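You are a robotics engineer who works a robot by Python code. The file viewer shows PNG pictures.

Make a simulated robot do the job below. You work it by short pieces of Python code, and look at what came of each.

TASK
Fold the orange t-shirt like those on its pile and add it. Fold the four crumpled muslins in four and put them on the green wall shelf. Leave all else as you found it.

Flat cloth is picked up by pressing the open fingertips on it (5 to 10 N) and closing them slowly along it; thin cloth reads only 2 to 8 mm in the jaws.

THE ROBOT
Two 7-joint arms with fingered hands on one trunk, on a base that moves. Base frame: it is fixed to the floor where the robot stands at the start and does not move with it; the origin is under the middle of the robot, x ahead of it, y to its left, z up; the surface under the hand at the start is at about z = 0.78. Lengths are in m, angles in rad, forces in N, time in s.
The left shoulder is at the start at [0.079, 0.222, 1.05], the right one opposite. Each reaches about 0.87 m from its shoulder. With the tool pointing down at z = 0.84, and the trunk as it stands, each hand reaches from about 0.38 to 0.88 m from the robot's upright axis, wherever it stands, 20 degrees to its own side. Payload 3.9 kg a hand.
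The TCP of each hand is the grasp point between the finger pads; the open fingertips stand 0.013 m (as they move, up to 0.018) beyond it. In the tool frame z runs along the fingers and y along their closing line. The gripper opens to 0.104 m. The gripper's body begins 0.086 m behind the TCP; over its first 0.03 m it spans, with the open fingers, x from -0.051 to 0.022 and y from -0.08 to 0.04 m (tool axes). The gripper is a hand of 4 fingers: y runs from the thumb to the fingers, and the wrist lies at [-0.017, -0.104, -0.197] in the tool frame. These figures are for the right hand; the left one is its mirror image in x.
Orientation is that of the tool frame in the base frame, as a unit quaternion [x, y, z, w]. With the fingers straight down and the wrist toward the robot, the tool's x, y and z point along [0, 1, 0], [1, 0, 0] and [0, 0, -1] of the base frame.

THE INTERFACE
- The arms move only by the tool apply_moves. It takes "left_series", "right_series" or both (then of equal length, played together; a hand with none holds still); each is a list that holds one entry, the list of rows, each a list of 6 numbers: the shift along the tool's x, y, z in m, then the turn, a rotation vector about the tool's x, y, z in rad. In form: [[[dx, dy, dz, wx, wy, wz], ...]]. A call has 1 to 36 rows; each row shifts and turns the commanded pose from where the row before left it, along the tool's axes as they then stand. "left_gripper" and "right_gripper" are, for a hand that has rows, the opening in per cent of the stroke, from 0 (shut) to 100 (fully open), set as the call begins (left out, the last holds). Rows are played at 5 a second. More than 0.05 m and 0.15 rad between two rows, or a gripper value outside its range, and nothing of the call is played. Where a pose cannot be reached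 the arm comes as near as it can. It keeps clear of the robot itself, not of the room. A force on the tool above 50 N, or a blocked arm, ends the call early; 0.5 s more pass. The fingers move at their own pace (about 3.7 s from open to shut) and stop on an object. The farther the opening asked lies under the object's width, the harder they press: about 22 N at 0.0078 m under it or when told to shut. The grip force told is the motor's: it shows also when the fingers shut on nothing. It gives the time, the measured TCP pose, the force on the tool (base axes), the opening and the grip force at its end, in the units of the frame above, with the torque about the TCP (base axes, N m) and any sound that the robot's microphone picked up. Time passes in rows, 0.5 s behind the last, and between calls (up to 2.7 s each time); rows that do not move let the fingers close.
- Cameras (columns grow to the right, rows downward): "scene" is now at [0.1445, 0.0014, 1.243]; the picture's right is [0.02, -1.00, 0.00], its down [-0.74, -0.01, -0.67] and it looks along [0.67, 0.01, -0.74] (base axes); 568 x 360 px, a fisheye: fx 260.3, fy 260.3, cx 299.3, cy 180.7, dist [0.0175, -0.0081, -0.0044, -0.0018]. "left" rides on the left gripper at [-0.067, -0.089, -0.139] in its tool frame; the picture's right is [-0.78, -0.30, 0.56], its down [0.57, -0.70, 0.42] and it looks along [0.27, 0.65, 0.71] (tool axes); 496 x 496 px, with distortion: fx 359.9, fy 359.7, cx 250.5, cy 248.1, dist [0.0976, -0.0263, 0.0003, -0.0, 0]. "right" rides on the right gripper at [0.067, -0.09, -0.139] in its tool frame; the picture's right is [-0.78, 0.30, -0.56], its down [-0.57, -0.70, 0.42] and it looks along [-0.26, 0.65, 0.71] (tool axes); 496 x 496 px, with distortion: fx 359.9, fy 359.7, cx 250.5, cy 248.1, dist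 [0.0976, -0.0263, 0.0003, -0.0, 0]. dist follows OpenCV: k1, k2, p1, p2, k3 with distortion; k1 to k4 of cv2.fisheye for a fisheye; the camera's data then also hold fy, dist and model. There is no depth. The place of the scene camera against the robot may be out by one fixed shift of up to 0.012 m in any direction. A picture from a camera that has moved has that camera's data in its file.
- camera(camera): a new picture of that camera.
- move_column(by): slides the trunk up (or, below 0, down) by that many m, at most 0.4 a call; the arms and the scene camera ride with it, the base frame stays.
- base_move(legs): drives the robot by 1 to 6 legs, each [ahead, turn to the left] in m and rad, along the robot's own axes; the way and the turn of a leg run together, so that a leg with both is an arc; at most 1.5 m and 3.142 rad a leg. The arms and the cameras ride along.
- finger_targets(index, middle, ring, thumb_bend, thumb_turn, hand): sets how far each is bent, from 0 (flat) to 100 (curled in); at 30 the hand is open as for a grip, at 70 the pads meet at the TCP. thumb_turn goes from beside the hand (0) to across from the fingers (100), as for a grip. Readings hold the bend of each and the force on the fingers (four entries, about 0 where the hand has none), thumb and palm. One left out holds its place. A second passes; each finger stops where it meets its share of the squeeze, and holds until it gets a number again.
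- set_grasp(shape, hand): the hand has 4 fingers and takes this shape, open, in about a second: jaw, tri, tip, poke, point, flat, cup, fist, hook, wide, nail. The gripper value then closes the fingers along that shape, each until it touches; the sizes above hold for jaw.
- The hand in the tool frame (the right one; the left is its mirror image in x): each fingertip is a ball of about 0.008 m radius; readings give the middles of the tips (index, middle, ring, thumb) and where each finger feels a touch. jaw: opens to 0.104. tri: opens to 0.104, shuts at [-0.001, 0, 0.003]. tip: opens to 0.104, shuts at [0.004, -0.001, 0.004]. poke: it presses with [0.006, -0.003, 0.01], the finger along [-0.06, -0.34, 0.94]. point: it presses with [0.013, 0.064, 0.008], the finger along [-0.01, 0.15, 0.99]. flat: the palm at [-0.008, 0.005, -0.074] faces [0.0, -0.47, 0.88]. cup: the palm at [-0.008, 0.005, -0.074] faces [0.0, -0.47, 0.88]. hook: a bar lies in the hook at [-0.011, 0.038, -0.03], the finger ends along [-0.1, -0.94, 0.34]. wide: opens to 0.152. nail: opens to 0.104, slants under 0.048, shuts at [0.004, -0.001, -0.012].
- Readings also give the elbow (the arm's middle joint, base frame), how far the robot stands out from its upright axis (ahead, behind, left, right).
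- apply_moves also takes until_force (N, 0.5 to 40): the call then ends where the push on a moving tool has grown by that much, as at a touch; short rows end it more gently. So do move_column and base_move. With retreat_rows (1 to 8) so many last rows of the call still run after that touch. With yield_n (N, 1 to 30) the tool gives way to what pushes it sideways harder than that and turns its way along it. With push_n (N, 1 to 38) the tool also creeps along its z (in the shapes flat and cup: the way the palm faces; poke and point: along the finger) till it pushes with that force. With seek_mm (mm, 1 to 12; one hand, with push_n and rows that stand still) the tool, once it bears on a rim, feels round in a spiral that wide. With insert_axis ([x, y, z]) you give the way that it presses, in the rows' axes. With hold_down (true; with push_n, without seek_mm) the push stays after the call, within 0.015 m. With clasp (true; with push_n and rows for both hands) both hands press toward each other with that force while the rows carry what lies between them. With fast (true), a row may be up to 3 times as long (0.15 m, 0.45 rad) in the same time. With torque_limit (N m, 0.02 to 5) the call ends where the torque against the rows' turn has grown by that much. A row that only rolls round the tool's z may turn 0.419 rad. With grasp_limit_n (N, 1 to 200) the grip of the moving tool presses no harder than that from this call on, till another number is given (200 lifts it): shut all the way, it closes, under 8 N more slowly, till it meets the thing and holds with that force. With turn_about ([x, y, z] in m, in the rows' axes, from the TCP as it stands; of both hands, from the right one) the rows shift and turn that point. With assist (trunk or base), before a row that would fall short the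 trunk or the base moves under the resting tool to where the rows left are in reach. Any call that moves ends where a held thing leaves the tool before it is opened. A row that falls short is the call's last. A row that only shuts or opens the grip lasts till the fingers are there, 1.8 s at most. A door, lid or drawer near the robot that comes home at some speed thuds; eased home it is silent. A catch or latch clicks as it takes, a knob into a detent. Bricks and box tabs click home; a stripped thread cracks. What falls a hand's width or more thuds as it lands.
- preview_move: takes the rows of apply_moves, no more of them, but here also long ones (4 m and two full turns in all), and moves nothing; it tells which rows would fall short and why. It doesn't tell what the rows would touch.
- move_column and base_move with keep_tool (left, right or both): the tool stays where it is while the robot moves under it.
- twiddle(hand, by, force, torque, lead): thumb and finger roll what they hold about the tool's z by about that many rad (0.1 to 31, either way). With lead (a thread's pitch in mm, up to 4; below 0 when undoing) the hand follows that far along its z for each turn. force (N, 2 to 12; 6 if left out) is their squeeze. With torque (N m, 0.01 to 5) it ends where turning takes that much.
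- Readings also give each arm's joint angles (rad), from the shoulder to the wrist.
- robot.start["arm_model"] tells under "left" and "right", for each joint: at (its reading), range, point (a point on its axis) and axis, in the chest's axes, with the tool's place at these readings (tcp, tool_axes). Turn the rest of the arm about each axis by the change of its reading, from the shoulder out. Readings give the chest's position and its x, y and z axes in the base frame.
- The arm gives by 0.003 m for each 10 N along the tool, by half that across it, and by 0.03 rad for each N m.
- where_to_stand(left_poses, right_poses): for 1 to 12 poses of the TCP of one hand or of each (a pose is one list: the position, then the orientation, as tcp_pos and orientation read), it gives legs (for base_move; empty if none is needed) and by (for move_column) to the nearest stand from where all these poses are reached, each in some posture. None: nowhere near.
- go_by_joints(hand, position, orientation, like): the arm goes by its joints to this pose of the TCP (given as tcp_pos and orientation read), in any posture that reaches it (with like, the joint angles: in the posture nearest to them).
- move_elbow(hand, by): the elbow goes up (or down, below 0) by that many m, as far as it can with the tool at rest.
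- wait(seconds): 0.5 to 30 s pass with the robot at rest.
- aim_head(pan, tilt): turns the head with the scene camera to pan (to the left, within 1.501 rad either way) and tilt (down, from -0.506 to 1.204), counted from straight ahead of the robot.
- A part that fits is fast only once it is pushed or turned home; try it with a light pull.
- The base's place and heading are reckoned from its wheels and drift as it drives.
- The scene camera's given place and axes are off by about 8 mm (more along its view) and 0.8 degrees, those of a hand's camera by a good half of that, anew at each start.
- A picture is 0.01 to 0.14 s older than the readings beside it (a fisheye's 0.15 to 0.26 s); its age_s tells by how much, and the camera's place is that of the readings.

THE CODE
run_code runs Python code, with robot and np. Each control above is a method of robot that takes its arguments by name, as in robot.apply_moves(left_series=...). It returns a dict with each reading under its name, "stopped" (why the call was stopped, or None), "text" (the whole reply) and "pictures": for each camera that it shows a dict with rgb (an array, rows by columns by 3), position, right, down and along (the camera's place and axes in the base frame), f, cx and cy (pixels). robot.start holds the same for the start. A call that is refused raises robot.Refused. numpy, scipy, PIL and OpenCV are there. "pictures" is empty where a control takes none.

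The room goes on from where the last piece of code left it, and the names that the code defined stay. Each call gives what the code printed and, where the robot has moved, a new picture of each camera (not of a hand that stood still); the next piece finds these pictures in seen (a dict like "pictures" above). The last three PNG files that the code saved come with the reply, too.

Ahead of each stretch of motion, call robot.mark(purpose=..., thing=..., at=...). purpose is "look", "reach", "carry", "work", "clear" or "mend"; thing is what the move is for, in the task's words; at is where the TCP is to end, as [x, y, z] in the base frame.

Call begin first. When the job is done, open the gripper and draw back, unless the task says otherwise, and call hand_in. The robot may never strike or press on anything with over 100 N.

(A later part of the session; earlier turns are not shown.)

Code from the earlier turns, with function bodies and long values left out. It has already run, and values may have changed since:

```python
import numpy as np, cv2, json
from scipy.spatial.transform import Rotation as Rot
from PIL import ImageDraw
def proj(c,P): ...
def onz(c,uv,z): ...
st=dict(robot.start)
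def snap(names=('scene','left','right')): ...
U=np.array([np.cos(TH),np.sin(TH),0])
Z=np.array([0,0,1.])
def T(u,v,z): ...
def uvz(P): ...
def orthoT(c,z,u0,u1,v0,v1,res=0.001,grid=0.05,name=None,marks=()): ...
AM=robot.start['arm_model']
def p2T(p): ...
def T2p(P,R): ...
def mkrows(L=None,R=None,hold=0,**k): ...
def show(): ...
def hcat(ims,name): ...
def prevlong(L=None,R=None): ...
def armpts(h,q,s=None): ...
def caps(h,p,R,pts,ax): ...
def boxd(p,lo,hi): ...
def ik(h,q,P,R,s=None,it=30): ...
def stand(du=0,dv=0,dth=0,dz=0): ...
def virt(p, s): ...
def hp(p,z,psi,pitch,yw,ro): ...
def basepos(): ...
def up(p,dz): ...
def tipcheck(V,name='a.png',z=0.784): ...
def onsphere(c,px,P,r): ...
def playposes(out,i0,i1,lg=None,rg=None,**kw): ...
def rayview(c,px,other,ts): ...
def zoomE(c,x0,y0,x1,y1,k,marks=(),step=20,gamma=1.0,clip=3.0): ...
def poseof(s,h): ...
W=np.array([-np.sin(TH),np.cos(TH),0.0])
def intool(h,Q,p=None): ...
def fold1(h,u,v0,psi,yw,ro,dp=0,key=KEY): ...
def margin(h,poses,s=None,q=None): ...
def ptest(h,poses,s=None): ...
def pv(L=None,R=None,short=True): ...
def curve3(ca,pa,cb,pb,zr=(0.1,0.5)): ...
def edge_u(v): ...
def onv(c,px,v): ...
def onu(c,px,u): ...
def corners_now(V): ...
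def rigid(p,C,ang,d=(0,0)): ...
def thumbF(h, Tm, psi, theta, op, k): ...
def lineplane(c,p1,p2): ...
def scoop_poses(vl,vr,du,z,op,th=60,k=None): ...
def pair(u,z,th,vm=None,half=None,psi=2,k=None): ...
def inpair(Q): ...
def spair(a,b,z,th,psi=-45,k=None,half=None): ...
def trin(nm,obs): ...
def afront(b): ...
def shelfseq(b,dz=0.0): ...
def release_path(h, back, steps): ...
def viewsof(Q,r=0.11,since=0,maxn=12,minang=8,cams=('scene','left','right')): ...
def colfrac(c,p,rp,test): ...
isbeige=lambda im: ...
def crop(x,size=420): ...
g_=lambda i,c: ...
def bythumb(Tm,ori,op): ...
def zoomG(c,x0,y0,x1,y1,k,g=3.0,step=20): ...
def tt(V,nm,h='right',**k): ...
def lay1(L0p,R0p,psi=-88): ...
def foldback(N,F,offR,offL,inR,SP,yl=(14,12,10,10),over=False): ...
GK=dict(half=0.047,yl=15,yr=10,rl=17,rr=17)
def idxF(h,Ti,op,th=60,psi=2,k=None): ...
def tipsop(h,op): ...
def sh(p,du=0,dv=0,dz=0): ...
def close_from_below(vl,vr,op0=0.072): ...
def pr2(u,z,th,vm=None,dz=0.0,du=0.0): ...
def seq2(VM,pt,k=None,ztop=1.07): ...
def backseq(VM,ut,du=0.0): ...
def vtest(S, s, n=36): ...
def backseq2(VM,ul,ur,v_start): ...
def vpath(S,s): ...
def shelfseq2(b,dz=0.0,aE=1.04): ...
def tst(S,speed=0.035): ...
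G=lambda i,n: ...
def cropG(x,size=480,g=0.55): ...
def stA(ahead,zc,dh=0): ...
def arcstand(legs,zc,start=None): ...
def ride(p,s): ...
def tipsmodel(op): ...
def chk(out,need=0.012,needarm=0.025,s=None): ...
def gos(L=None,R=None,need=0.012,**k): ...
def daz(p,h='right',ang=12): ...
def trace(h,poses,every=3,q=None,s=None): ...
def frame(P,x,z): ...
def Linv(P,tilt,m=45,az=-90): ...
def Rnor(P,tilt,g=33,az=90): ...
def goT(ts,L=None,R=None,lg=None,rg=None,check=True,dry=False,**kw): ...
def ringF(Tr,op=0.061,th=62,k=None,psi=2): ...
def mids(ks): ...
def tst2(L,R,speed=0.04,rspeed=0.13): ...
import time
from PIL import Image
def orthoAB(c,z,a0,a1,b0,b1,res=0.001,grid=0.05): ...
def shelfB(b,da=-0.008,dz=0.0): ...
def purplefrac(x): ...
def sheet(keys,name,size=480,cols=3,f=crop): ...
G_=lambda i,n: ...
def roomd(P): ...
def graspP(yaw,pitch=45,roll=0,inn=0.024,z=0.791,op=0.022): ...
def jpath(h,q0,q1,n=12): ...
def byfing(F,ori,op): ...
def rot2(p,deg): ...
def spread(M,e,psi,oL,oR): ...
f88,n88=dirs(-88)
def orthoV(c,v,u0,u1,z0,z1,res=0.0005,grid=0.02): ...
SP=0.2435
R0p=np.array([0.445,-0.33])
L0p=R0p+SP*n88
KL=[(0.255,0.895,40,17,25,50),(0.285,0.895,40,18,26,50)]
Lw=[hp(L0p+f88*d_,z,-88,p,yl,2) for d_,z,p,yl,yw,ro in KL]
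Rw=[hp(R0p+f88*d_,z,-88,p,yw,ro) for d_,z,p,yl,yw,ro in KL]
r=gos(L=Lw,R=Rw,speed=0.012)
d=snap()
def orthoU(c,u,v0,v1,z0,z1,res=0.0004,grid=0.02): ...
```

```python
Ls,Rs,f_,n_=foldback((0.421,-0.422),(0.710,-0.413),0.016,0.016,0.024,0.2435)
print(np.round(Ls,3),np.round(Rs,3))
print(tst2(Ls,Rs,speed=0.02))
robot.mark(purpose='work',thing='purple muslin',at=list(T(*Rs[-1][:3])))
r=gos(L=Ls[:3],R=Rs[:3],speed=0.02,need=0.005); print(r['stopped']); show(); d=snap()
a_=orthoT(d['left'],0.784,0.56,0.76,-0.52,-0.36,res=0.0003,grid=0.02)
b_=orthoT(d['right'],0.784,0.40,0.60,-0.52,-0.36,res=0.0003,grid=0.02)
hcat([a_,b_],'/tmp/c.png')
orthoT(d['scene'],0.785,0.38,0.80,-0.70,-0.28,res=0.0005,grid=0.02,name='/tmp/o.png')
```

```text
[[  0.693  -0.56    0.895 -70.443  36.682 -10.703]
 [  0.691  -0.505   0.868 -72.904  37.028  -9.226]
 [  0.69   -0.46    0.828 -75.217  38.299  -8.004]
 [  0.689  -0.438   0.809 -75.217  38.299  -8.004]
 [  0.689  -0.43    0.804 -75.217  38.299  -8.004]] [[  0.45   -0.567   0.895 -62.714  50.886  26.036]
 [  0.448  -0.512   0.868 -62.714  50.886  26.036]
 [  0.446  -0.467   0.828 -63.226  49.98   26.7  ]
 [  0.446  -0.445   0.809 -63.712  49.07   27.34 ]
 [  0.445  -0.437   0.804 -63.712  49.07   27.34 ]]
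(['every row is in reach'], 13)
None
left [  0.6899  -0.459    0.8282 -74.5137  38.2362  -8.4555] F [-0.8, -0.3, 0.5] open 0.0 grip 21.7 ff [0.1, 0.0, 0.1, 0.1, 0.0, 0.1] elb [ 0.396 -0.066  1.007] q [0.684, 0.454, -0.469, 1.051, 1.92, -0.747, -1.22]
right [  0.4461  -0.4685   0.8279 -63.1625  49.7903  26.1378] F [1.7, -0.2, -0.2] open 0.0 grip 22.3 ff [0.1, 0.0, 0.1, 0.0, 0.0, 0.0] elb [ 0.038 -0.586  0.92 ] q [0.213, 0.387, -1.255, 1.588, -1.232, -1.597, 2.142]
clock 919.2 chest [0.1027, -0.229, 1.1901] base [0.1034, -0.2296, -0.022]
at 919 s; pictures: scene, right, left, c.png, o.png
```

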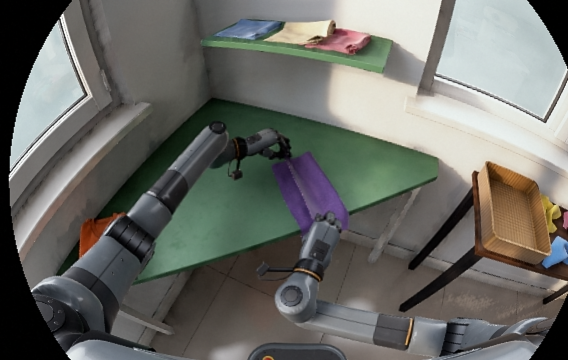

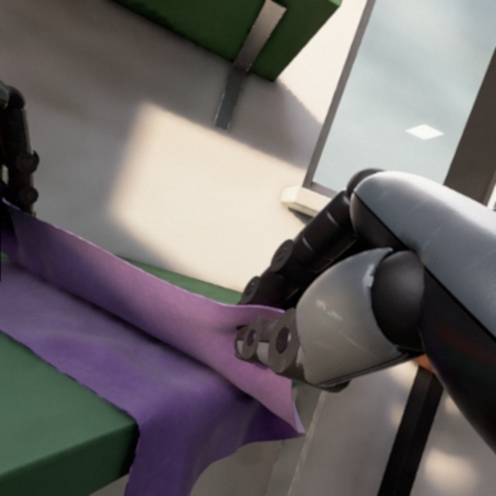

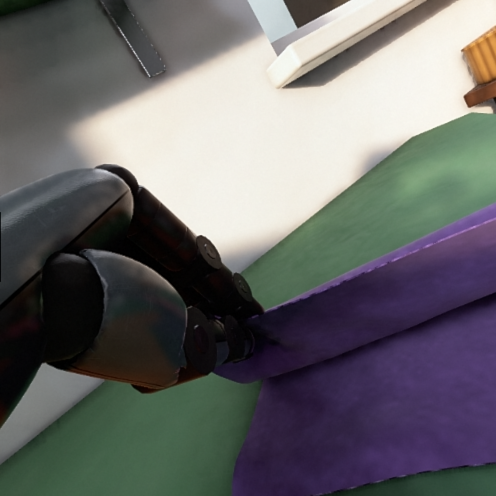

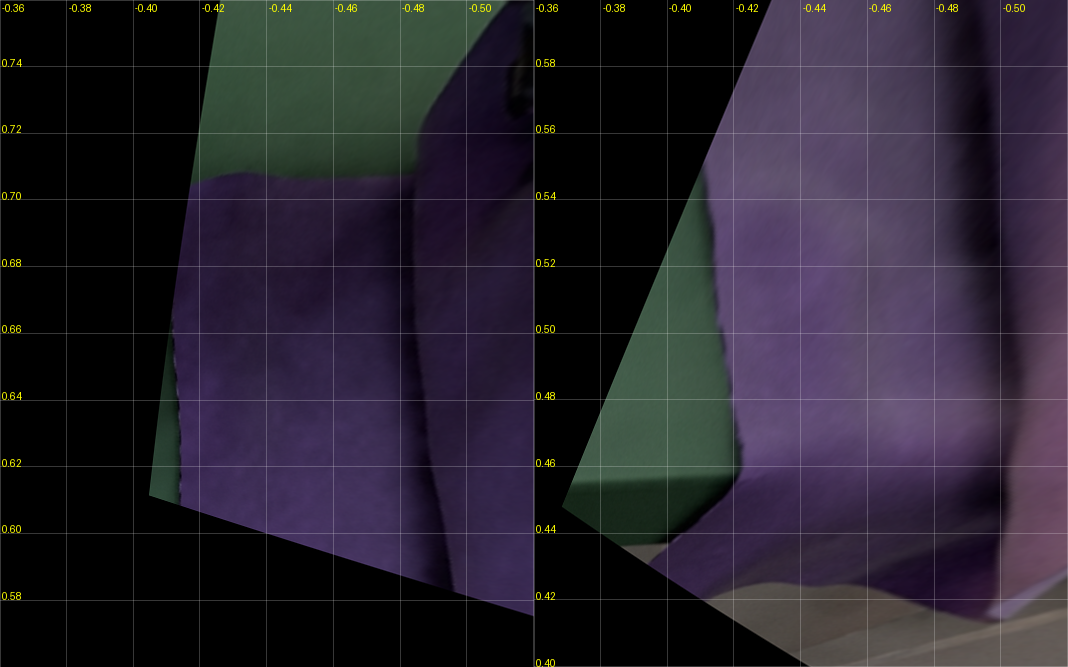

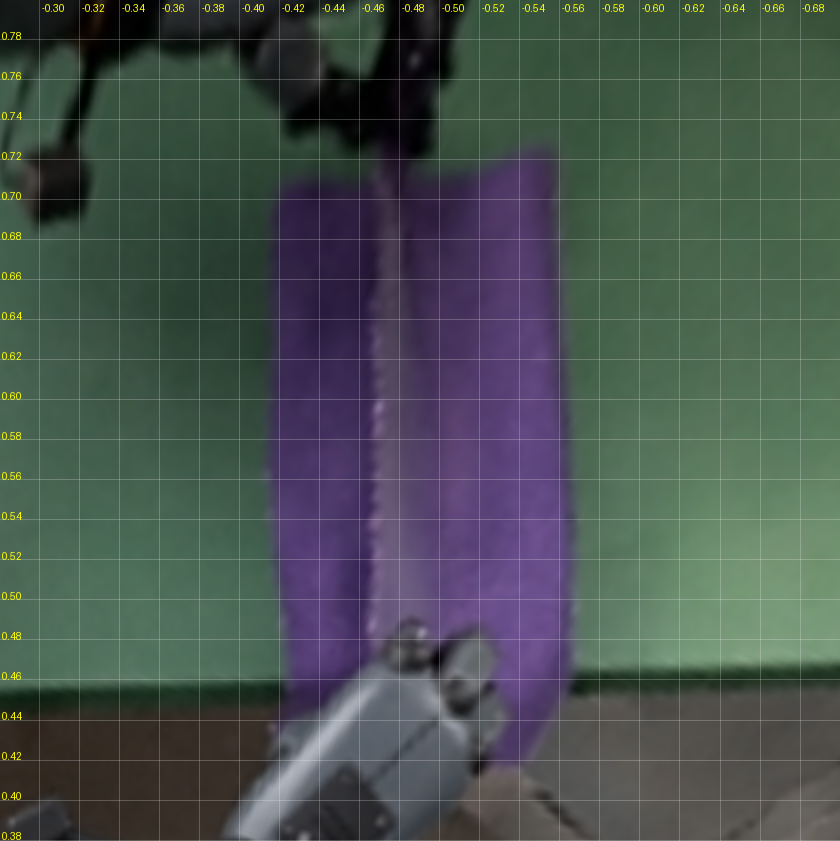

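```python
Ls,Rs,f_,n_=foldback((0.4175,-0.4215),(0.708,-0.4105),0.015,0.015,0.024,0.2435)
r=gos(L=Ls[3:],R=Rs[3:],speed=0.012,need=0.0); print(r['stopped']); show(); d=snap()
hcat([zoomE(d['left'],150,250,496,496,2.2,clip=4),zoomE(d['right'],60,250,400,496,2.2,clip=4)],'/tmp/c.png')
orthoT(d['scene'],0.79,0.38,0.80,-0.70,-0.28,res=0.0005,grid=0.02,name='/tmp/o.png')
```

```text
None
left [  0.6852  -0.4266   0.8044 -75.3389  38.3352  -7.9355] F [-0.6, -0.8, 0.7] open 0.0 grip 22.1 ff [0.0, 0.0, 0.0, 0.1, 0.1, 0.0] elb [ 0.385 -0.052  0.997] q [0.621, 0.469, -0.415, 1.042, 1.951, -0.806, -1.316]
right [  0.4417  -0.4352   0.8038 -63.5248  49.1652  27.2606] F [1.9, -0.1, -0.5] open 0.0 grip 22.2 ff [0.1, 0.0, 0.0, 0.0, 0.0, 0.0] elb [ 0.046 -0.562  0.914] q [0.213, 0.298, -1.309, 1.47, -1.251, -1.628, 2.206]
clock 921.5 chest [0.1027, -0.2291, 1.1901] base [0.1034, -0.2296, -0.022]
at 921 s; pictures: scene, right, left, c.png, o.png
```

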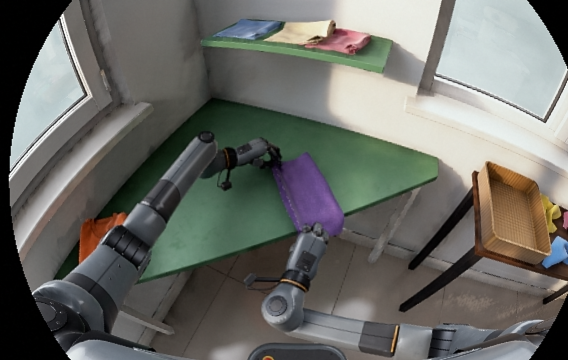

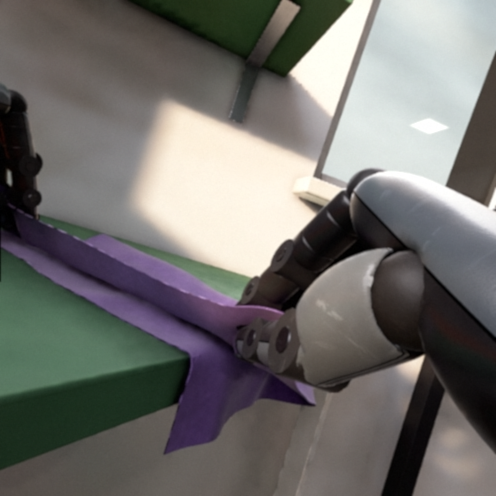

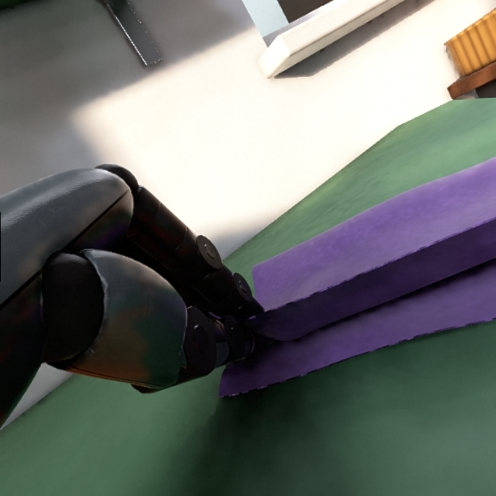

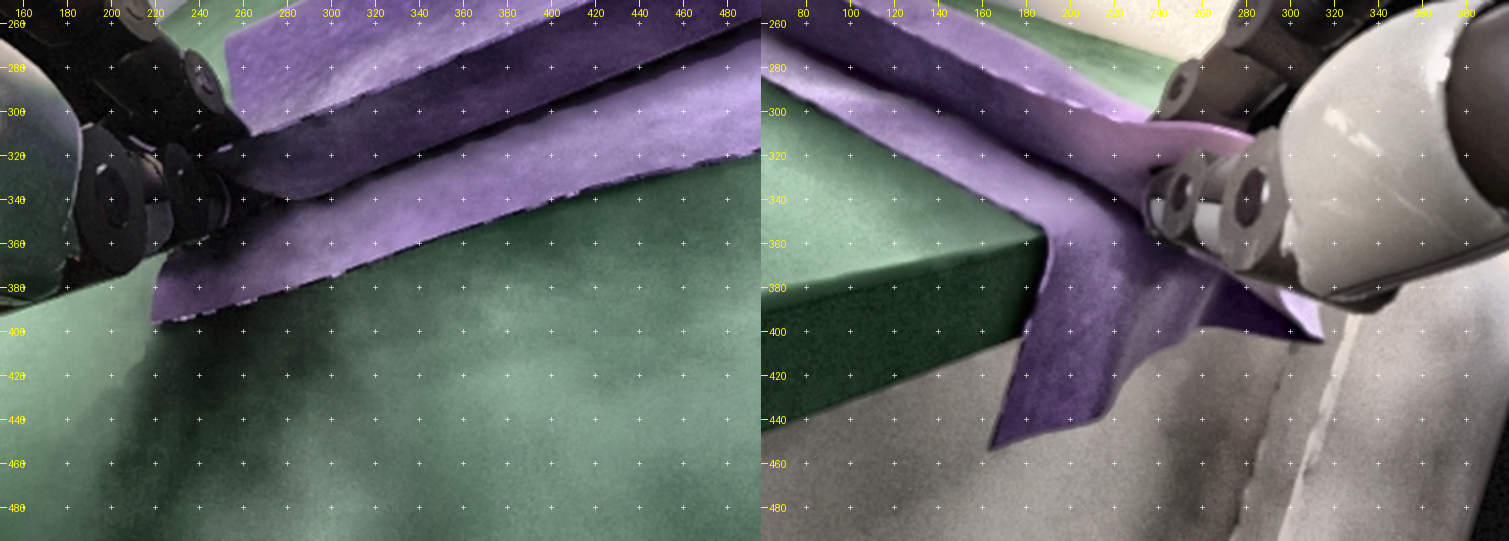

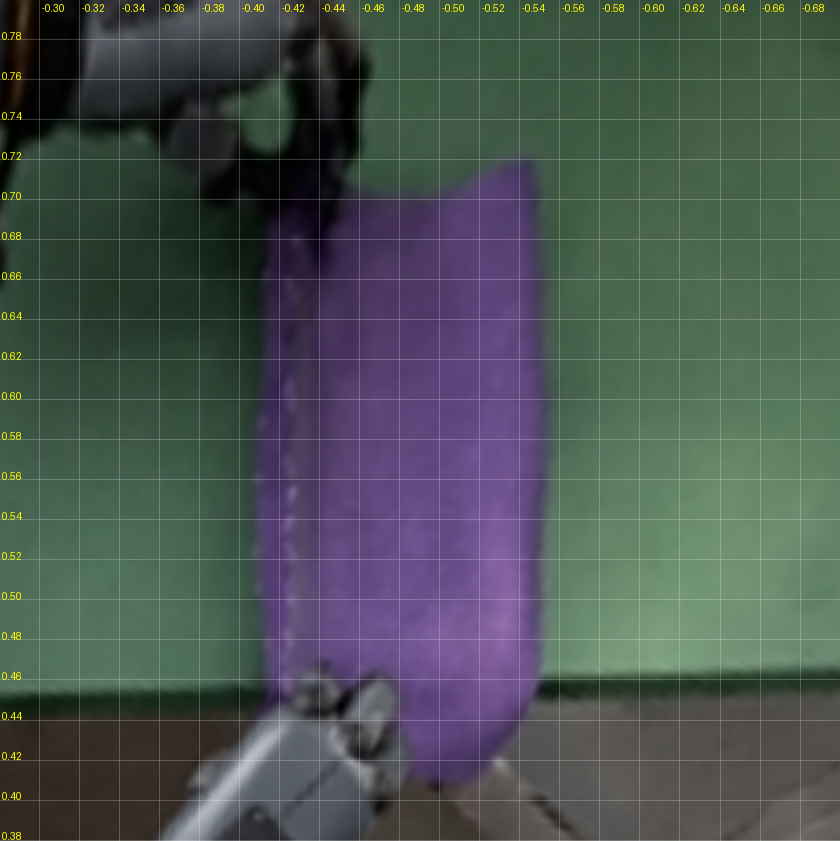

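```python
for px in[(219,396),(300,376),(400,342),(490,319)]: print('L',np.round(uvz(onz(d['left'],np.array([px],float),0.784)[0]),4))
for px in[(65,286),(120,314),(189,354)]: print('R',np.round(uvz(onz(d['right'],np.array([px],float),0.785)[0]),4))
for u_ in(0.457,0.45,0.44): print('corner',np.round(onu(d['right'],(164,453),u_),4),np.round(onu(d['right'],(215,439),u_),4))
for v_ in(-0.413,-0.418): print('corner by v',np.round(onv(d['right'],(164,453),v_),4))
for Q,e in curve3(d['left'],[(270,308),(340,286),(400,262)],d['scene'],[proj(d['scene'],T(u_,v_,0.79))+[-2,0] for u_,v_ in((0.70,-0.428),(0.66,-0.427),(0.58,-0.426),(0.5,-0.425))],zr=(0.1,0.4)): print('top hem',np.round(Q,4),round(e,1))
```

```text
L [ 0.7036 -0.4142  0.784 ]
L [ 0.6583 -0.409   0.784 ]
L [ 0.6163 -0.4104  0.784 ]
L [ 0.5874 -0.4082  0.784 ]
R [ 0.5498 -0.4028  0.785 ]
R [ 0.5064 -0.4084  0.785 ]
R [ 0.4568 -0.4105  0.785 ]
corner [ 0.457  -0.4182  0.7353] [ 0.457  -0.4631  0.7287]
corner [ 0.45   -0.408   0.7429] [ 0.45   -0.4497  0.7367]
corner [ 0.44   -0.3934  0.7538] [ 0.44   -0.4306  0.7483]
corner by v [ 0.4534 -0.413   0.7392]
corner by v [ 0.4568 -0.418   0.7355]
top hem [ 0.6568 -0.4166  0.8133] 0.0
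top hem [ 0.6264 -0.417   0.8102] 0.1
top hem [ 0.6032 -0.4165  0.8102] 0.1
at 921 s; pictures: none, as the robot has not moved
```

```python
steps=[(0.005,0.001,0.009),(0.023,0.002,0.026),(0.05,0.004,0.034),(0.075,0.014,0.034)]
Lr=release_path('left',-f_,steps); Rr=release_path('right',-f_,steps)
out=goT([0.4,1,1.6,2.2],L=Lr,R=Rr,dry=True); print(chk(out,0.0))
robot.mark(purpose='clear',thing='purple muslin',at=list(T(*Rr[-1][:3])))
r=goT([0.4,1,1.6,2.2],L=Lr,R=Rr,lg=33,rg=33)
print(r['stopped']); show(); d=snap()
orthoT(d['scene'],0.79,0.38,0.80,-0.70,-0.28,res=0.0005,grid=0.02,name='/tmp/o.png')
```

```text
['every row is in reach']
[]
None
left [  0.6858  -0.3644   0.8287 -75.512   38.3887  -7.7624] F [0.7, -0.1, 0.5] open 0.0347 grip 0.1 ff [0.0, 0.0, 0.1, 0.0, 0.0, 0.0] elb [0.375 0.003 0.999] q [0.517, 0.628, -0.38, 1.227, 1.998, -0.845, -1.251]
right [  0.444   -0.3704   0.8313 -63.5248  49.1652  27.2606] F [0.2, -0.4, 0.0] open 0.0331 grip 0.0 ff [0.0, 0.0, 0.0, 0.0, 0.0, 0.0] elb [ 0.062 -0.517  0.908] q [0.22, 0.133, -1.339, 1.421, -1.292, -1.695, 2.107]
clock 924.2 chest [0.1027, -0.2293, 1.1896] base [0.1034, -0.2296, -0.022]
at 924 s; pictures: scene, right, left, o.png
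```

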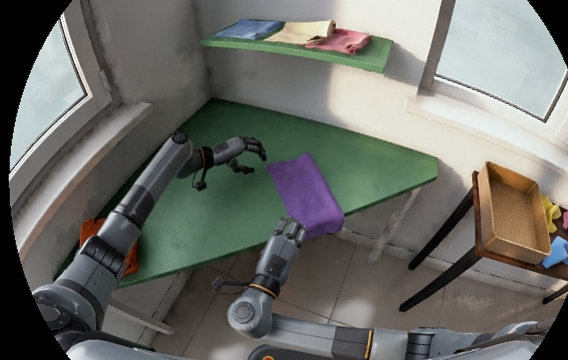

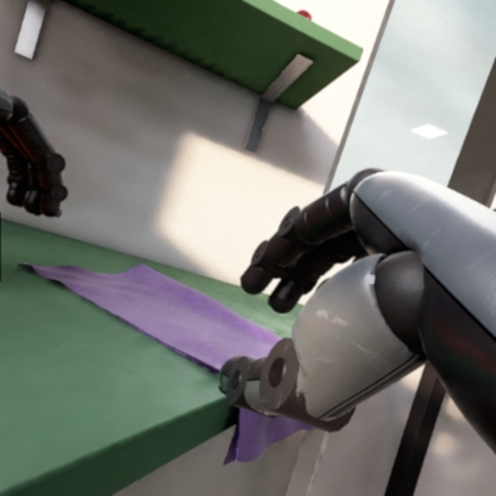

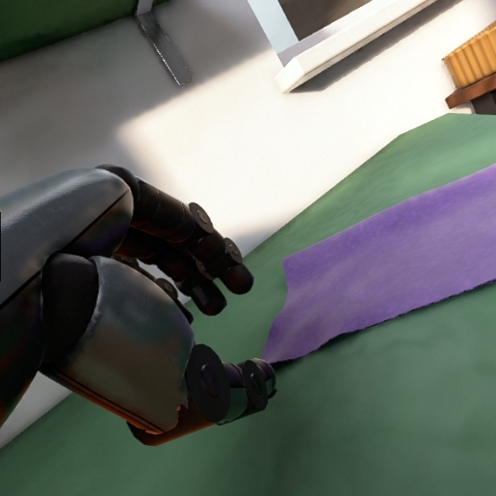

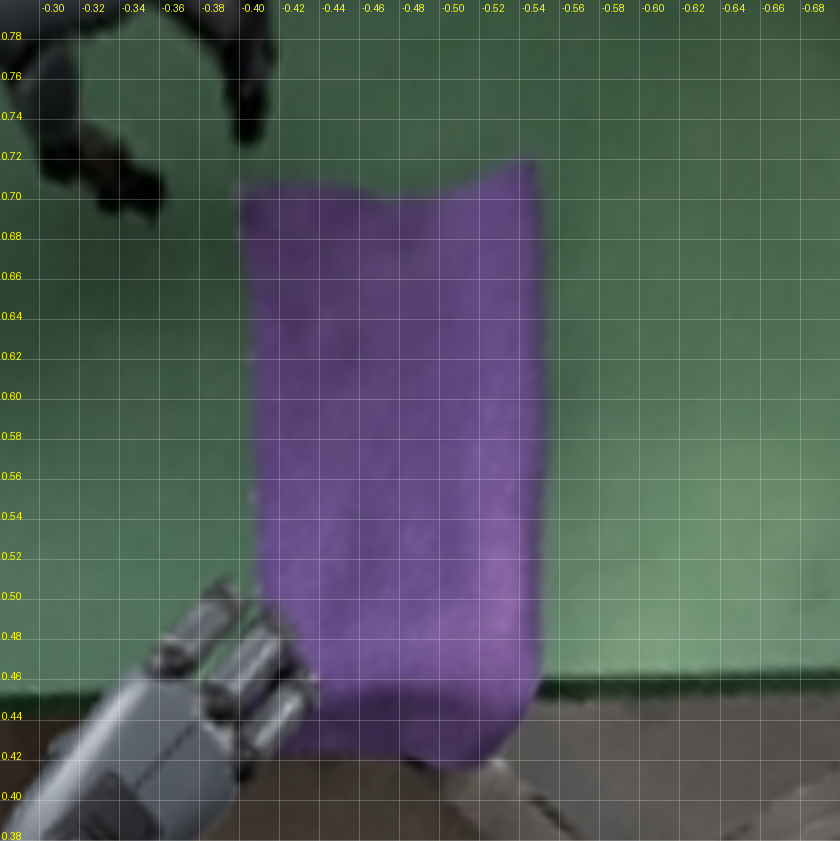

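```python
vl,vr=-0.434,-0.518
P0=scoop_poses(vl,vr,-0.075,0.775,0.07,58); P1=scoop_poses(vl,vr,-0.072,0.722,0.084,60)
print(np.round(P0,3),np.round(P1,3))
Lw=[[0.60,-0.34,0.875,-60,44,-3],[0.47,-0.37,0.875,-40,53,5],P0[0],P1[0]]
Rw=[[0.41,-0.42,0.845,-35,53,18],[0.395,-0.49,0.84,0,57,8],P0[1],P1[1]]
print(tst2(Lw,Rw)); a,out=mkrows(Lw,Rw,speed=0.04,rspeed=0.13); print(chk(out,0.008))
robot.mark(purpose='reach',thing='purple muslin',at=list(T(0.45,vr,0.795)))
r=gos(L=Lw,R=Rw,speed=0.04,rspeed=0.13,lg=81,rg=81,need=0.008); print(r['stopped']); show(); d=snap()
```

```text
[[  0.403  -0.444   0.814 -26.936  59.233   7.846]
 [  0.407  -0.511   0.814  21.127  59.55    0.601]] [[  0.407  -0.445   0.768 -28.665  60.968   9.84 ]
 [  0.412  -0.509   0.768  22.32   61.432  -0.769]]
(['every row is in reach'], 13)
[]
None
left [  0.4074  -0.4452   0.7668 -28.8499  61.2048  10.0572] F [-0.4, 2.8, 0.2] open 0.0829 grip 0.1 ff [0.0, 0.1, 0.0, 0.0, 0.0, 0.0] elb [ 0.221 -0.03   0.908] q [0.101, 0.305, -1.285, 1.693, 1.562, 1.344, -1.47]
right [ 0.4119 -0.5106  0.767  22.5538 61.8691 -0.5539] F [1.1, -3.2, 0.2] open 0.0841 grip 0.1 ff [0.1, 0.1, 0.1, 0.0, 0.1, 0.0] elb [ 0.092 -0.734  1.064] q [0.766, 0.946, -1.874, 1.403, -1.819, -1.222, 3.019]
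clock 927.7 chest [0.1024, -0.2294, 1.1896] base [0.1034, -0.2296, -0.022]
at 928 s; pictures: scene, right, left
```

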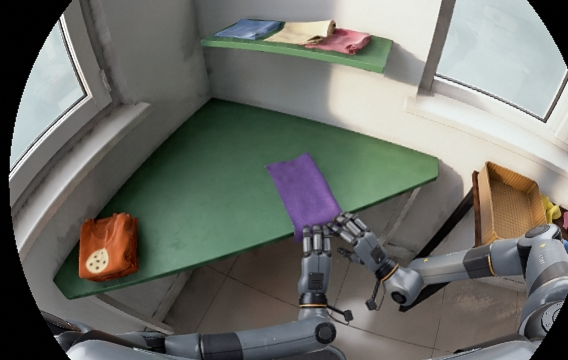

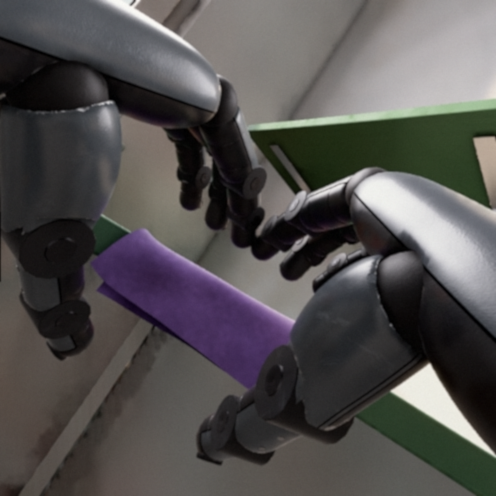

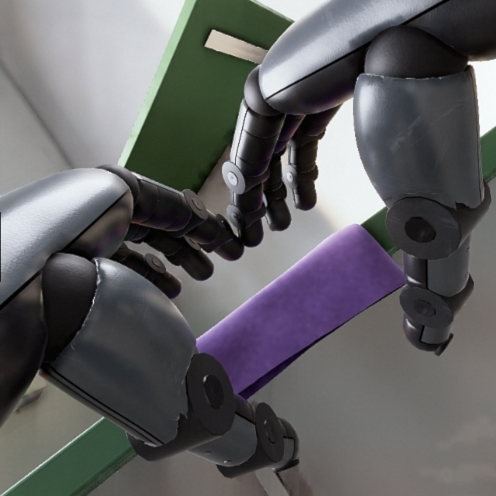

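```python
d=snap()
hcat([zoomE(d['left'],180,200,440,420,2.8,clip=4),zoomE(d['right'],70,200,330,420,2.8,clip=4)],'/tmp/c.png')
for px in[(97,290),(130,308),(160,328)]: print('lower',[np.round(onu(d['right'],px,u_),3) for u_ in(0.457,0.45)])
for px in[(93,264),(130,298),(200,353),(245,388)]: print('upper',[np.round(onu(d['right'],px,u_),3) for u_ in(0.452,0.44)])
for px in[(246,397),(300,355),(350,317),(403,283)]: print('L lower',[np.round(onu(d['left'],px,u_),3) for u_ in(0.457,0.45,0.44)])
print(GK)
vl,vr=-0.431,-0.523
HALF=0.045; VM=-0.47
S=[scoop_poses(vl,vr,du,z,op,60) for du,z,op in((-0.03,0.72,0.08),(0.01,0.722,0.08),(-0.008,0.75,0.07),(-0.012,0.785,0))]
prevlong(L=[s[0] for s in S],R=[s[1] for s in S])
lift,lay=seq2(-0.47,25); bk=backseq2(-0.47,0.455,0.455,-0.47)
sU=stand(dz=0.124)
ch=[(virt(l,sU),virt(r_,sU)) for l,r_ in lift[2:]+lay[::2]+lay[-1:]+bk[::2]+[scoop_poses(vl,vr,-0.06,0.757,0.057,60),scoop_poses(vl,vr,0.01,0.735,0.07,60)]]
prevlong(L=[s[0] for s in S+ch],R=[s[1] for s in S+ch])
```

```text
lower [array([ 0.457, -0.414,  0.736]), array([ 0.45 , -0.417,  0.737])]
lower [array([ 0.457, -0.438,  0.738]), array([ 0.45 , -0.44 ,  0.738])]
lower [array([ 0.457, -0.461,  0.738]), array([ 0.45 , -0.462,  0.738])]
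upper [array([ 0.452, -0.404,  0.748]), array([ 0.44 , -0.409,  0.749])]
upper [array([ 0.452, -0.436,  0.743]), array([ 0.44 , -0.439,  0.744])]
upper [array([ 0.452, -0.49 ,  0.739]), array([ 0.44 , -0.491,  0.74 ])]
upper [array([ 0.452, -0.524,  0.737]), array([ 0.44 , -0.523,  0.738])]
L lower [array([ 0.457, -0.425,  0.738]), array([ 0.45 , -0.426,  0.738]), array([ 0.44 , -0.428,  0.739])]
L lower [array([ 0.457, -0.465,  0.737]), array([ 0.45 , -0.465,  0.738]), array([ 0.44 , -0.465,  0.738])]
L lower [array([ 0.457, -0.503,  0.737]), array([ 0.45 , -0.502,  0.738]), array([ 0.44 , -0.5  ,  0.738])]
L lower [array([ 0.457, -0.542,  0.735]), array([ 0.45 , -0.539,  0.735]), array([ 0.44 , -0.536,  0.736])]
{'half': 0.047, 'yl': 15, 'yr': 10, 'rl': 17, 'rr': 17}
['right hand would fall short: row 1, 2 (row 1: joint 7 at its end (1 is at the shoulder); short by 0.023 m and 0.0 rad; another posture of the arm reaches the last pose; with assist the robot looks for a place from which the rows are in reach)']
['right hand would fall short: row 1, 2, 3, 4 (row 1: joint 7 at its end (1 is at the shoulder); short by 0.023 m and 0.0 rad; another posture of the arm reaches the last pose; with assist the robot looks for a place from which the rows are in reach)']
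at 928 s; pictures: scene, c.png
```

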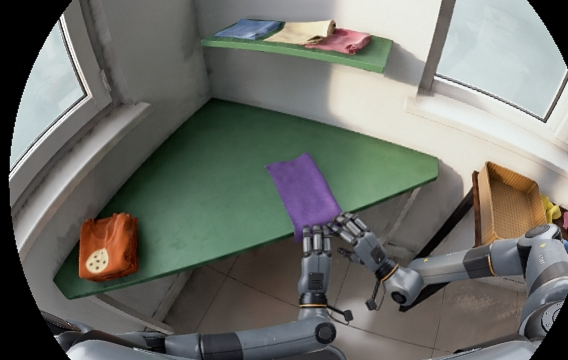

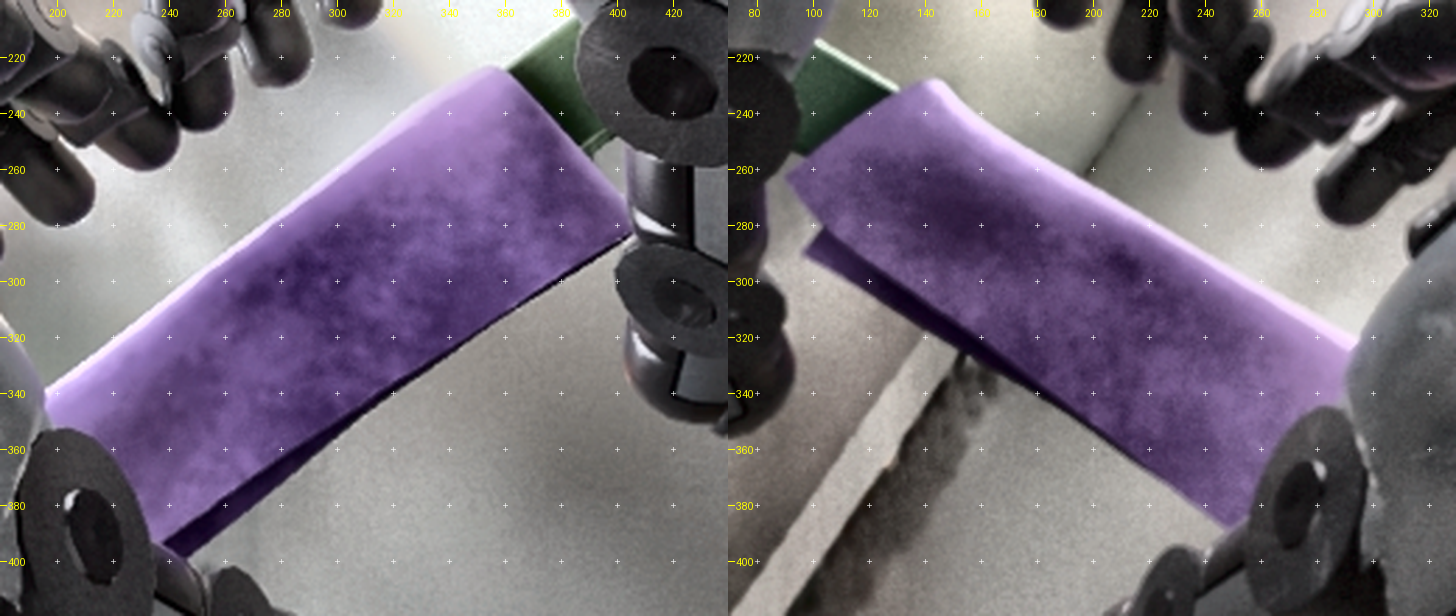

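```python
q0=np.array(st['right_joint angles'])
qL=st['left_joint angles']; capsL=caps('left',*armpts('left',qL,st))
pL,RL=armpts('left',qL,st)[:2]
capsL+= [(pL+RL@np.array([-x,y,z]),0.009,'tip') for x,y,z in((0.012,0.05,0.003),(-0.011,0.05,0.004),(0,-0.05,0.001),(0.012,0.055,-0.03))]
def jpath2(q0,q1,n=13):
    for t in np.linspace(0,1,n):
        q=q0+(q1-q0)*t; p,R_,pts,ax=armpts('right',q,st); C=caps('right',p,R_,pts,ax)+[(p+R_@np.array([x,y,z]),0.009,'tip') for x,y,z in((0.012,0.05,0.003),(-0.035,0.05,0.0),(0,-0.05,0.001),(0.012,0.055,-0.03))]
        m=min((d_-r_,k,nm) for P_,r_,nm in C for k,d_ in roomd(P_).items())
        ml=min((np.linalg.norm(P_-P2)-r_-r2,nm,n2) for P_,r_,nm in C for P2,r2,n2 in capsL)
        print(np.round(T2p(p,R_),3).tolist(),round(m[0],3),m[1:],'left',round(ml[0],3),ml[1:])
tgt=scoop_poses(vl,vr,-0.072,0.722,0.084,60)[1]
for ql in([0.0,0.3,-0.6,1.3,-0.6,0.9,0.6],[0.4,0.7,-1.3,1.4,0.3,1.0,0.3]):
    q1,e=ik('right',ql,*p2T(tgt),st,it=200); print(np.round(q1,2),e); jpath2(q0,q1)
```

```text
[-0.3   0.32 -0.39  1.48 -0.48  0.77  0.6 ] 1.5260270772763987e-06
[0.412, -0.511, 0.767, 22.58, 61.928, -0.662] 0.022 ('table', 'tip') left 0.004 ('tip', 'tip')
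[0.435, -0.5, 0.741, 20.376, 55.188, -6.407] -0.01 ('table', 'tip') left 0.001 ('tip', 'tip')
[0.45, -0.49, 0.715, 17.827, 47.448, -9.188] -0.015 ('table', 'tip') left 0.005 ('wrist', 'cam')
[0.456, -0.477, 0.693, 16.047, 39.49, -9.753] -0.018 ('table', 'finger') left 0.004 ('knuckle', 'tip')
[0.456, -0.461, 0.676, 15.573, 32.223, -8.464] -0.005 ('table', 'knuckle') left -0.008 ('cam', 'palm')
[0.453, -0.444, 0.665, 16.493, 26.631, -5.607] -0.013 ('table', 'knuckle') left -0.019 ('cam', 'palm')
[0.448, -0.428, 0.662, 18.492, 23.622, -1.635] -0.018 ('table', 'knuckle') left -0.028 ('cam', 'palm')
[0.444, -0.415, 0.668, 20.899, 23.806, 2.72] -0.019 ('table', 'knuckle') left -0.031 ('cam', 'palm')
[0.442, -0.41, 0.681, 22.893, 27.296, 6.546] -0.016 ('table', 'knuckle') left -0.021 ('cam', 'palm')
[0.441, -0.416, 0.7, 23.823, 33.671, 8.972] -0.016 ('table', 'finger') left -0.012 ('knuckle', 'tip')
[0.438, -0.435, 0.722, 23.503, 42.138, 9.256] -0.018 ('table', 'finger') left -0.01 ('knuckle', 'tip')
[0.429, -0.468, 0.745, 22.436, 51.737, 6.557] -0.007 ('table', 'tip') left -0.008 ('tip', 'tip')
[0.412, -0.514, 0.768, 22.32, 61.433, -0.769] 0.022 ('table', 'tip') left 0.007 ('tip', 'tip')
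[-0.06  0.8  -0.91  1.7   0.56  0.68 -0.08] 0.00019716720653635073
[0.412, -0.511, 0.767, 22.58, 61.928, -0.662] 0.022 ('table', 'tip') left 0.004 ('tip', 'tip')
[0.432, -0.53, 0.735, 19.109, 52.435, -9.586] -0.018 ('table', 'tip') left 0.017 ('cam', 'cam')
[0.436, -0.545, 0.7, 15.609, 41.143, -14.228] -0.015 ('table', 'tip') left 0.019 ('cam', 'cam')
[0.426, -0.55, 0.666, 13.7, 29.459, -15.553] 0.009 ('table', 'finger') left 0.019 ('cam', 'cam')
[0.409, -0.543, 0.639, 14.177, 18.957, -13.892] 0.022 ('table', 'knuckle') left 0.014 ('cam', 'cam')
[0.39, -0.526, 0.621, 17.174, 11.348, -9.553] 0.03 ('table', 'knuckle') left 0.004 ('cam', 'cam')
[0.375, -0.502, 0.615, 21.982, 8.161, -3.41] 0.038 ('table', 'knuckle') left -0.005 ('cam', 'cam')
[0.366, -0.477, 0.622, 27.053, 10.149, 2.92] 0.041 ('table', 'knuckle') left -0.008 ('cam', 'cam')
[0.365, -0.456, 0.64, 30.708, 16.874, 7.715] 0.039 ('table', 'knuckle') left -0.003 ('cam', 'cam')
[0.373, -0.445, 0.667, 31.98, 26.974, 9.929] 0.036 ('table', 'finger') left -0.007 ('finger', 'tip')
[0.387, -0.449, 0.7, 30.722, 38.781, 9.258] 0.014 ('table', 'tip') left 0.013 ('cam', 'cam')
[0.402, -0.472, 0.735, 27.288, 50.724, 5.709] -0.017 ('table', 'tip') left 0.006 ('tip', 'tip')
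[0.412, -0.514, 0.768, 22.318, 61.428, -0.759] 0.022 ('table', 'tip') left 0.007 ('tip', 'tip')
at 928 s; pictures: none, as the robot has not moved
```

```python
S=[scoop_poses(vl,vr,du,z,op,60) for du,z,op in((-0.06,0.722,0.08),(-0.03,0.72,0.08),(0.012,0.722,0.08),(-0.008,0.75,0.07),(-0.012,0.785,0))]
Lh=S[0][0]
res=[]
for yaw in(0,20,40):
  for pt in(5,20,35):
    for ro in(-15,10):
      via=[0.385,-0.57,0.785,yaw,pt,ro]
      Rw=[via]+[s[1] for s in S]; Lw=[Lh]+[s[0] for s in S]
      a,out=mkrows(Lw,Rw,speed=0.04,rspeed=0.13)
      t=robot.preview_move(**a)['text'].split('\n')[0]
      q=q0.copy(); qs=[]
      for p in out['right']: q,e=ik('right',q,*p2T(p),st,it=40); qs.append(q)
      print(yaw,pt,ro,len(out['right']),t[:95],np.round(qs[-1],2))
```

```text
0 5 -15 35 right hand would fall short: row 30, 31, 32 (row 30: joint 7 at its end (1 is at the shoulder); [ 0.95  0.96 -1.99  1.43 -1.68 -1.2   2.99]
0 5 10 32 right hand would fall short: row 27, 28, 29 (row 27: joint 7 at its end (1 is at the shoulder); [ 0.95  0.96 -1.99  1.43 -1.68 -1.2   2.99]
0 20 -15 29 right hand would fall short: row 24, 25, 26 (row 24: joint 7 at its end (1 is at the shoulder); [ 0.95  0.96 -1.99  1.43 -1.68 -1.2   2.99]
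0 20 10 24 right hand would fall short: row 19, 20, 21 (row 19: joint 7 at its end (1 is at the shoulder); [ 0.95  0.96 -1.99  1.43 -1.68 -1.2   2.99]
0 35 -15 24 right hand would fall short: row 19, 20, 21 (row 19: joint 7 at its end (1 is at the shoulder); [ 0.95  0.96 -1.99  1.43 -1.68 -1.2   2.99]
0 35 10 17 right hand would fall short: row 13, 14 (row 13: joint 7 at its end (1 is at the shoulder); sho [ 0.95  0.96 -1.99  1.43 -1.68 -1.2   2.99]
20 5 -15 32 right hand would fall short: row 27, 28, 29 (row 27: joint 7 at its end (1 is at the shoulder); [ 0.95  0.96 -1.99  1.43 -1.68 -1.2   2.99]
20 5 10 31 right hand would fall short: row 3, 4, 5, 6, 7, 25, 26, 27, 28 (row 3: joint 7 at its end (1 is [-0.22  0.2  -0.27  1.45 -0.72  0.77  0.8 ]
20 20 -15 24 right hand would fall short: row 19, 20, 21 (row 19: joint 7 at its end (1 is at the shoulder); [ 0.95  0.96 -1.99  1.43 -1.68 -1.2   2.99]
20 20 10 23 right hand would fall short: row 2, 3, 4, 5, 6, 7, 19, 20 (row 2: joint 7 at its end (1 is at t [ 0.95  0.96 -1.99  1.43 -1.68 -1.2   2.99]
20 35 -15 17 right hand would fall short: row 13, 14 (row 13: joint 7 at its end (1 is at the shoulder); sho [ 0.95  0.96 -1.99  1.43 -1.68 -1.2   2.99]
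20 35 10 16 right hand would fall short: row 2, 3, 4, 5 (row 2: joint 7 at its end (1 is at the shoulder);  [ 0.95  0.96 -1.99  1.43 -1.68 -1.2   2.99]
40 5 -15 31 right hand would fall short: row 26, 27, 28 (row 26: joint 7 at its end (1 is at the shoulder); [ 0.95  0.96 -1.99  1.43 -1.68 -1.2   2.99]
40 5 10 33 right hand would fall short: row 2, 3, 4, 5, 6, 7, 8, 9, 24, 25, 26, 28, 29 (row 2: joint 7 at  [-0.18  0.41 -0.48  1.52 -0.32  0.64  0.56]
40 20 -15 24 right hand would fall short: row 19, 20, 21 (row 19: joint 7 at its end (1 is at the shoulder); [ 0.95  0.96 -1.99  1.43 -1.68 -1.2   2.99]
40 20 10 27 right hand would fall short: row 2, 3, 4, 5, 6, 7, 8, 23 (row 2: joint 7 at its end (1 is at th [ 0.95  0.96 -1.99  1.43 -1.68 -1.2   2.99]
40 35 -15 17 right hand would fall short: row 13, 14 (row 13: joint 7 at its end (1 is at the shoulder); sho [ 0.95  0.96 -1.99  1.43 -1.68 -1.2   2.99]
40 35 10 20 right hand would fall short: row 1, 2, 3, 4, 5, 6, 7 (row 1: joint 7 at its end (1 is at the sh [ 0.95  0.96 -1.99  1.43 -1.68 -1.2   2.99]
at 928 s; pictures: scene
```

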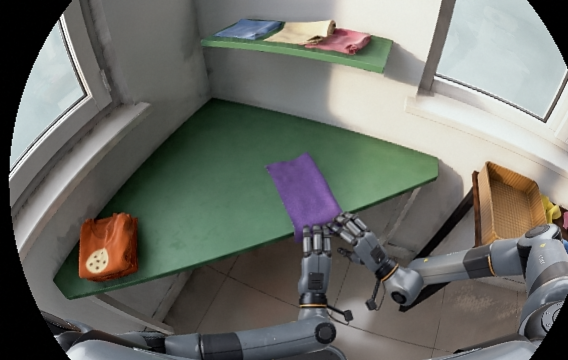

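```python
def manifold(h,q,p,s,steps=14,dz=0.02):
    q=np.array(q,float); P,R_=p2T(p); rg=np.array(AM[h]['range']); save=AM[h]['range']
    AM[h]['range']=(rg*1.0+np.array([[0,0]]*6+[[-1,1]])).tolist()
    q,e=ik(h,q,P,R_,s,it=200); out=[]
    for i in range(steps):
        pp,Rr,pts,ax=armpts(h,q,s); out.append((np.round(uvz(pts[3]),2).tolist(),np.round(q,2).tolist(),round(e,3)))
        J=np.array([np.r_[np.cross(ax[k],pp-pts[k]),ax[k]] for k in range(7)]).T; nv=np.linalg.svd(J)[2][-1]
        dzq=sum(np.cross(ax[k],pts[3]-pts[k])[2]*nv[k] for k in range(3)); nv=nv*np.sign(dzq)
        q,e=ik(h,q+0.25*nv,P,R_,s,it=50)
    AM[h]['range']=save; return out
for nm,p,s in(('scoop',S[2][1],st),('scoop high trunk',scoop_poses(vl,vr,0.01,0.735,0.07,60)[1],sU)):
    print(nm)
    for o in manifold('right',q0,p,s,steps=9): print('  ',o)
```

```text
scoop
   ([0.13, -0.71, 1.05], [0.84, 0.8, -1.83, 1.19, -1.78, -1.12, 3.14], np.float64(0.0))
   ([0.15, -0.71, 1.07], [0.94, 0.77, -1.99, 1.18, -1.65, -1.21, 3.13], np.float64(0.0))
   ([0.17, -0.7, 1.08], [1.02, 0.72, -2.16, 1.18, -1.52, -1.29, 3.12], np.float64(0.0))
   ([0.19, -0.69, 1.09], [1.1, 0.66, -2.32, 1.18, -1.38, -1.37, 3.13], np.float64(0.0))
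   ([0.21, -0.67, 1.1], [1.17, 0.59, -2.48, 1.18, -1.24, -1.46, 3.16], np.float64(0.0))
   ([0.22, -0.66, 1.1], [1.21, 0.55, -2.55, 1.19, -1.17, -1.5, 3.17], np.float64(0.0))
   ([0.22, -0.67, 1.1], [1.2, 0.55, -2.55, 1.19, -1.17, -1.5, 3.17], np.float64(0.0))
   ([0.22, -0.67, 1.1], [1.2, 0.55, -2.55, 1.19, -1.17, -1.5, 3.17], np.float64(0.0))
   ([0.22, -0.67, 1.1], [1.2, 0.55, -2.55, 1.19, -1.17, -1.5, 3.17], np.float64(0.0))
scoop high trunk
   ([0.15, -0.6, 1.09], [0.65, 0.35, -1.85, 0.39, -1.89, -1.3, 3.43], np.float64(0.0))
   ([0.15, -0.6, 1.09], [0.68, 0.33, -2.02, 0.38, -1.71, -1.33, 3.43], np.float64(0.0))
   ([0.16, -0.6, 1.09], [0.71, 0.31, -2.19, 0.38, -1.54, -1.36, 3.43], np.float64(0.0))
   ([0.16, -0.59, 1.09], [0.74, 0.29, -2.36, 0.38, -1.36, -1.39, 3.43], np.float64(0.0))
   ([0.17, -0.59, 1.1], [0.76, 0.26, -2.54, 0.39, -1.19, -1.43, 3.43], np.float64(0.0))
   ([0.17, -0.59, 1.1], [0.76, 0.26, -2.55, 0.39, -1.17, -1.43, 3.44], np.float64(0.0))
   ([0.17, -0.59, 1.1], [0.76, 0.26, -2.55, 0.39, -1.17, -1.43, 3.44], np.float64(0.0))
   ([0.17, -0.59, 1.1], [0.76, 0.26, -2.55, 0.39, -1.17, -1.43, 3.44], np.float64(0.0))
   ([0.17, -0.59, 1.1], [0.76, 0.26, -2.55, 0.39, -1.17, -1.43, 3.44], np.float64(0.0))
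at 928 s; pictures: none, as the robot has not moved
```

```python
rng=np.random.default_rng(0)
def capsfull(h,q):
    p,R_,pts,ax=armpts(h,q,st); sg=1 if h=='right' else -1
    return p,R_,caps(h,p,R_,pts,ax)+[(p+R_@np.array([sg*x,y,z]),0.009,'tip') for x,y,z in((0.012,0.05,0.003),(-0.035,0.05,0.0),(0,-0.05,0.001),(0.012,0.055,-0.03))]
CL=capsfull('left',qL)[2]; PL_=np.array([c[0] for c in CL]); rL_=np.array([c[1] for c in CL])
def evalp(q0,q1,n=9):
    mr=9; ml=9; Ln=0; pp=None; Rp=None; An=0
    for i,t in enumerate(np.linspace(0,1,n)):
        p,R_,C=capsfull('right',q0+(q1-q0)*t)
        if pp is not None: Ln+=np.linalg.norm(p-pp); An+=Rot.from_matrix(R_@Rp.T).magnitude()
        pp=p;Rp=R_
        if i==0: continue
        for P_,r_,nm in C:
            dd=roomd(P_); Q=uvz(P_); dd['cloth']=boxd(tuple(Q),(0.44,-0.56,0.73),(0.72,-0.40,0.81))
            mr=min(mr,min(dd.values())-r_); ml=min(ml,np.min(np.linalg.norm(PL_-P_,axis=1)-rL_-r_))
    return mr,ml,Ln,An,T2p(pp,Rp)
from scipy.optimize import minimize
qT,e=ik('right',[0.0,0.3,-0.6,1.3,-0.6,0.9,0.6],*p2T(S[0][1]),st,it=200); PT,RT=p2T(S[0][1])
def cost(q1):
    mr,ml,Ln,An,pe=evalp(q0,q1); P_,R_=p2T(pe)
    return Ln+0.1*An+np.linalg.norm(P_-PT)+0.1*Rot.from_matrix(R_@RT.T).magnitude()+20*max(0,0.02-mr)+20*max(0,0.02-ml)+2*max(0,0.3-q1[5])+0.5*max(0,abs(q1[4]+0.3)-0.8)
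t0_=time.time(); best=None
for q1 in([-0.3,0.9,-0.9,1.9,-0.3,0.5,0.7],[0.1,1.0,-1.0,1.9,0.4,0.5,0.3]):
    o=minimize(cost,np.array(q1),method='Nelder-Mead',options={'maxfev':350,'initial_simplex':np.array(q1)+np.vstack([np.zeros(7),0.25*np.eye(7)])})
    print(round(o.fun,3),np.round(o.x,2),[np.round(x,3) for x in evalp(q0,o.x)],time.time()-t0_)
    if best is None or o.fun<best.fun: best=o
jpath2(q0,best.x)
```

```text
1.35 [-0.1   1.3  -0.85  1.96 -0.87  0.3   0.76] [np.float64(-0.014), np.float64(0.02), np.float64(0.244), np.float64(1.735), array([  0.287,  -0.548,   0.742,  73.436,   6.723, -29.2  ])] 6.330866098403931
1.485 [ 0.28  1.3  -1.12  1.74  0.5   0.3   0.56] [np.float64(-0.017), np.float64(0.045), np.float64(0.339), np.float64(1.917), array([ 0.394, -0.67 ,  0.754, 19.569, 25.881,  6.183])] 15.090594291687012
[0.412, -0.511, 0.767, 22.58, 61.928, -0.662] 0.022 ('table', 'tip') left 0.004 ('tip', 'tip')
[0.417, -0.526, 0.748, 23.897, 55.318, -10.126] -0.003 ('table', 'tip') left 0.021 ('cam', 'cam')
[0.415, -0.542, 0.729, 24.419, 47.785, -16.863] -0.016 ('table', 'tip') left 0.02 ('cam', 'cam')
[0.408, -0.556, 0.713, 24.964, 39.825, -21.559] -0.014 ('table', 'tip') left 0.023 ('cam', 'cam')
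[0.397, -0.567, 0.699, 26.096, 31.884, -24.672] 0.003 ('table', 'tip') left 0.028 ('cam', 'cam')
[0.383, -0.574, 0.689, 28.181, 24.379, -26.502] 0.019 ('table', 'tip') left 0.035 ('cam', 'cam')
[0.367, -0.579, 0.683, 31.439, 17.702, -27.283] 0.033 ('table', 'tip') left 0.045 ('cam', 'cam')
[0.351, -0.58, 0.681, 35.966, 12.202, -27.265] 0.045 ('table', 'tip') left 0.059 ('cam', 'cam')
[0.336, -0.578, 0.684, 41.73, 8.151, -26.773] 0.056 ('table', 'tip') left 0.077 ('cam', 'cam')
[0.321, -0.574, 0.692, 48.582, 5.696, -26.229] 0.065 ('table', 'tip') left 0.074 ('knuckle', 'cam')
[0.309, -0.567, 0.704, 56.296, 4.811, -26.131] 0.074 ('table', 'tip') left 0.065 ('knuckle', 'cam')
[0.297, -0.559, 0.721, 64.64, 5.281, -26.98] 0.085 ('table', 'tip') left 0.061 ('finger', 'cam')
[0.287, -0.548, 0.742, 73.436, 6.723, -29.2] 0.101 ('table', 'tip') left 0.043 ('tip', 'cam')
at 928 s; pictures: none, as the robot has not moved
```

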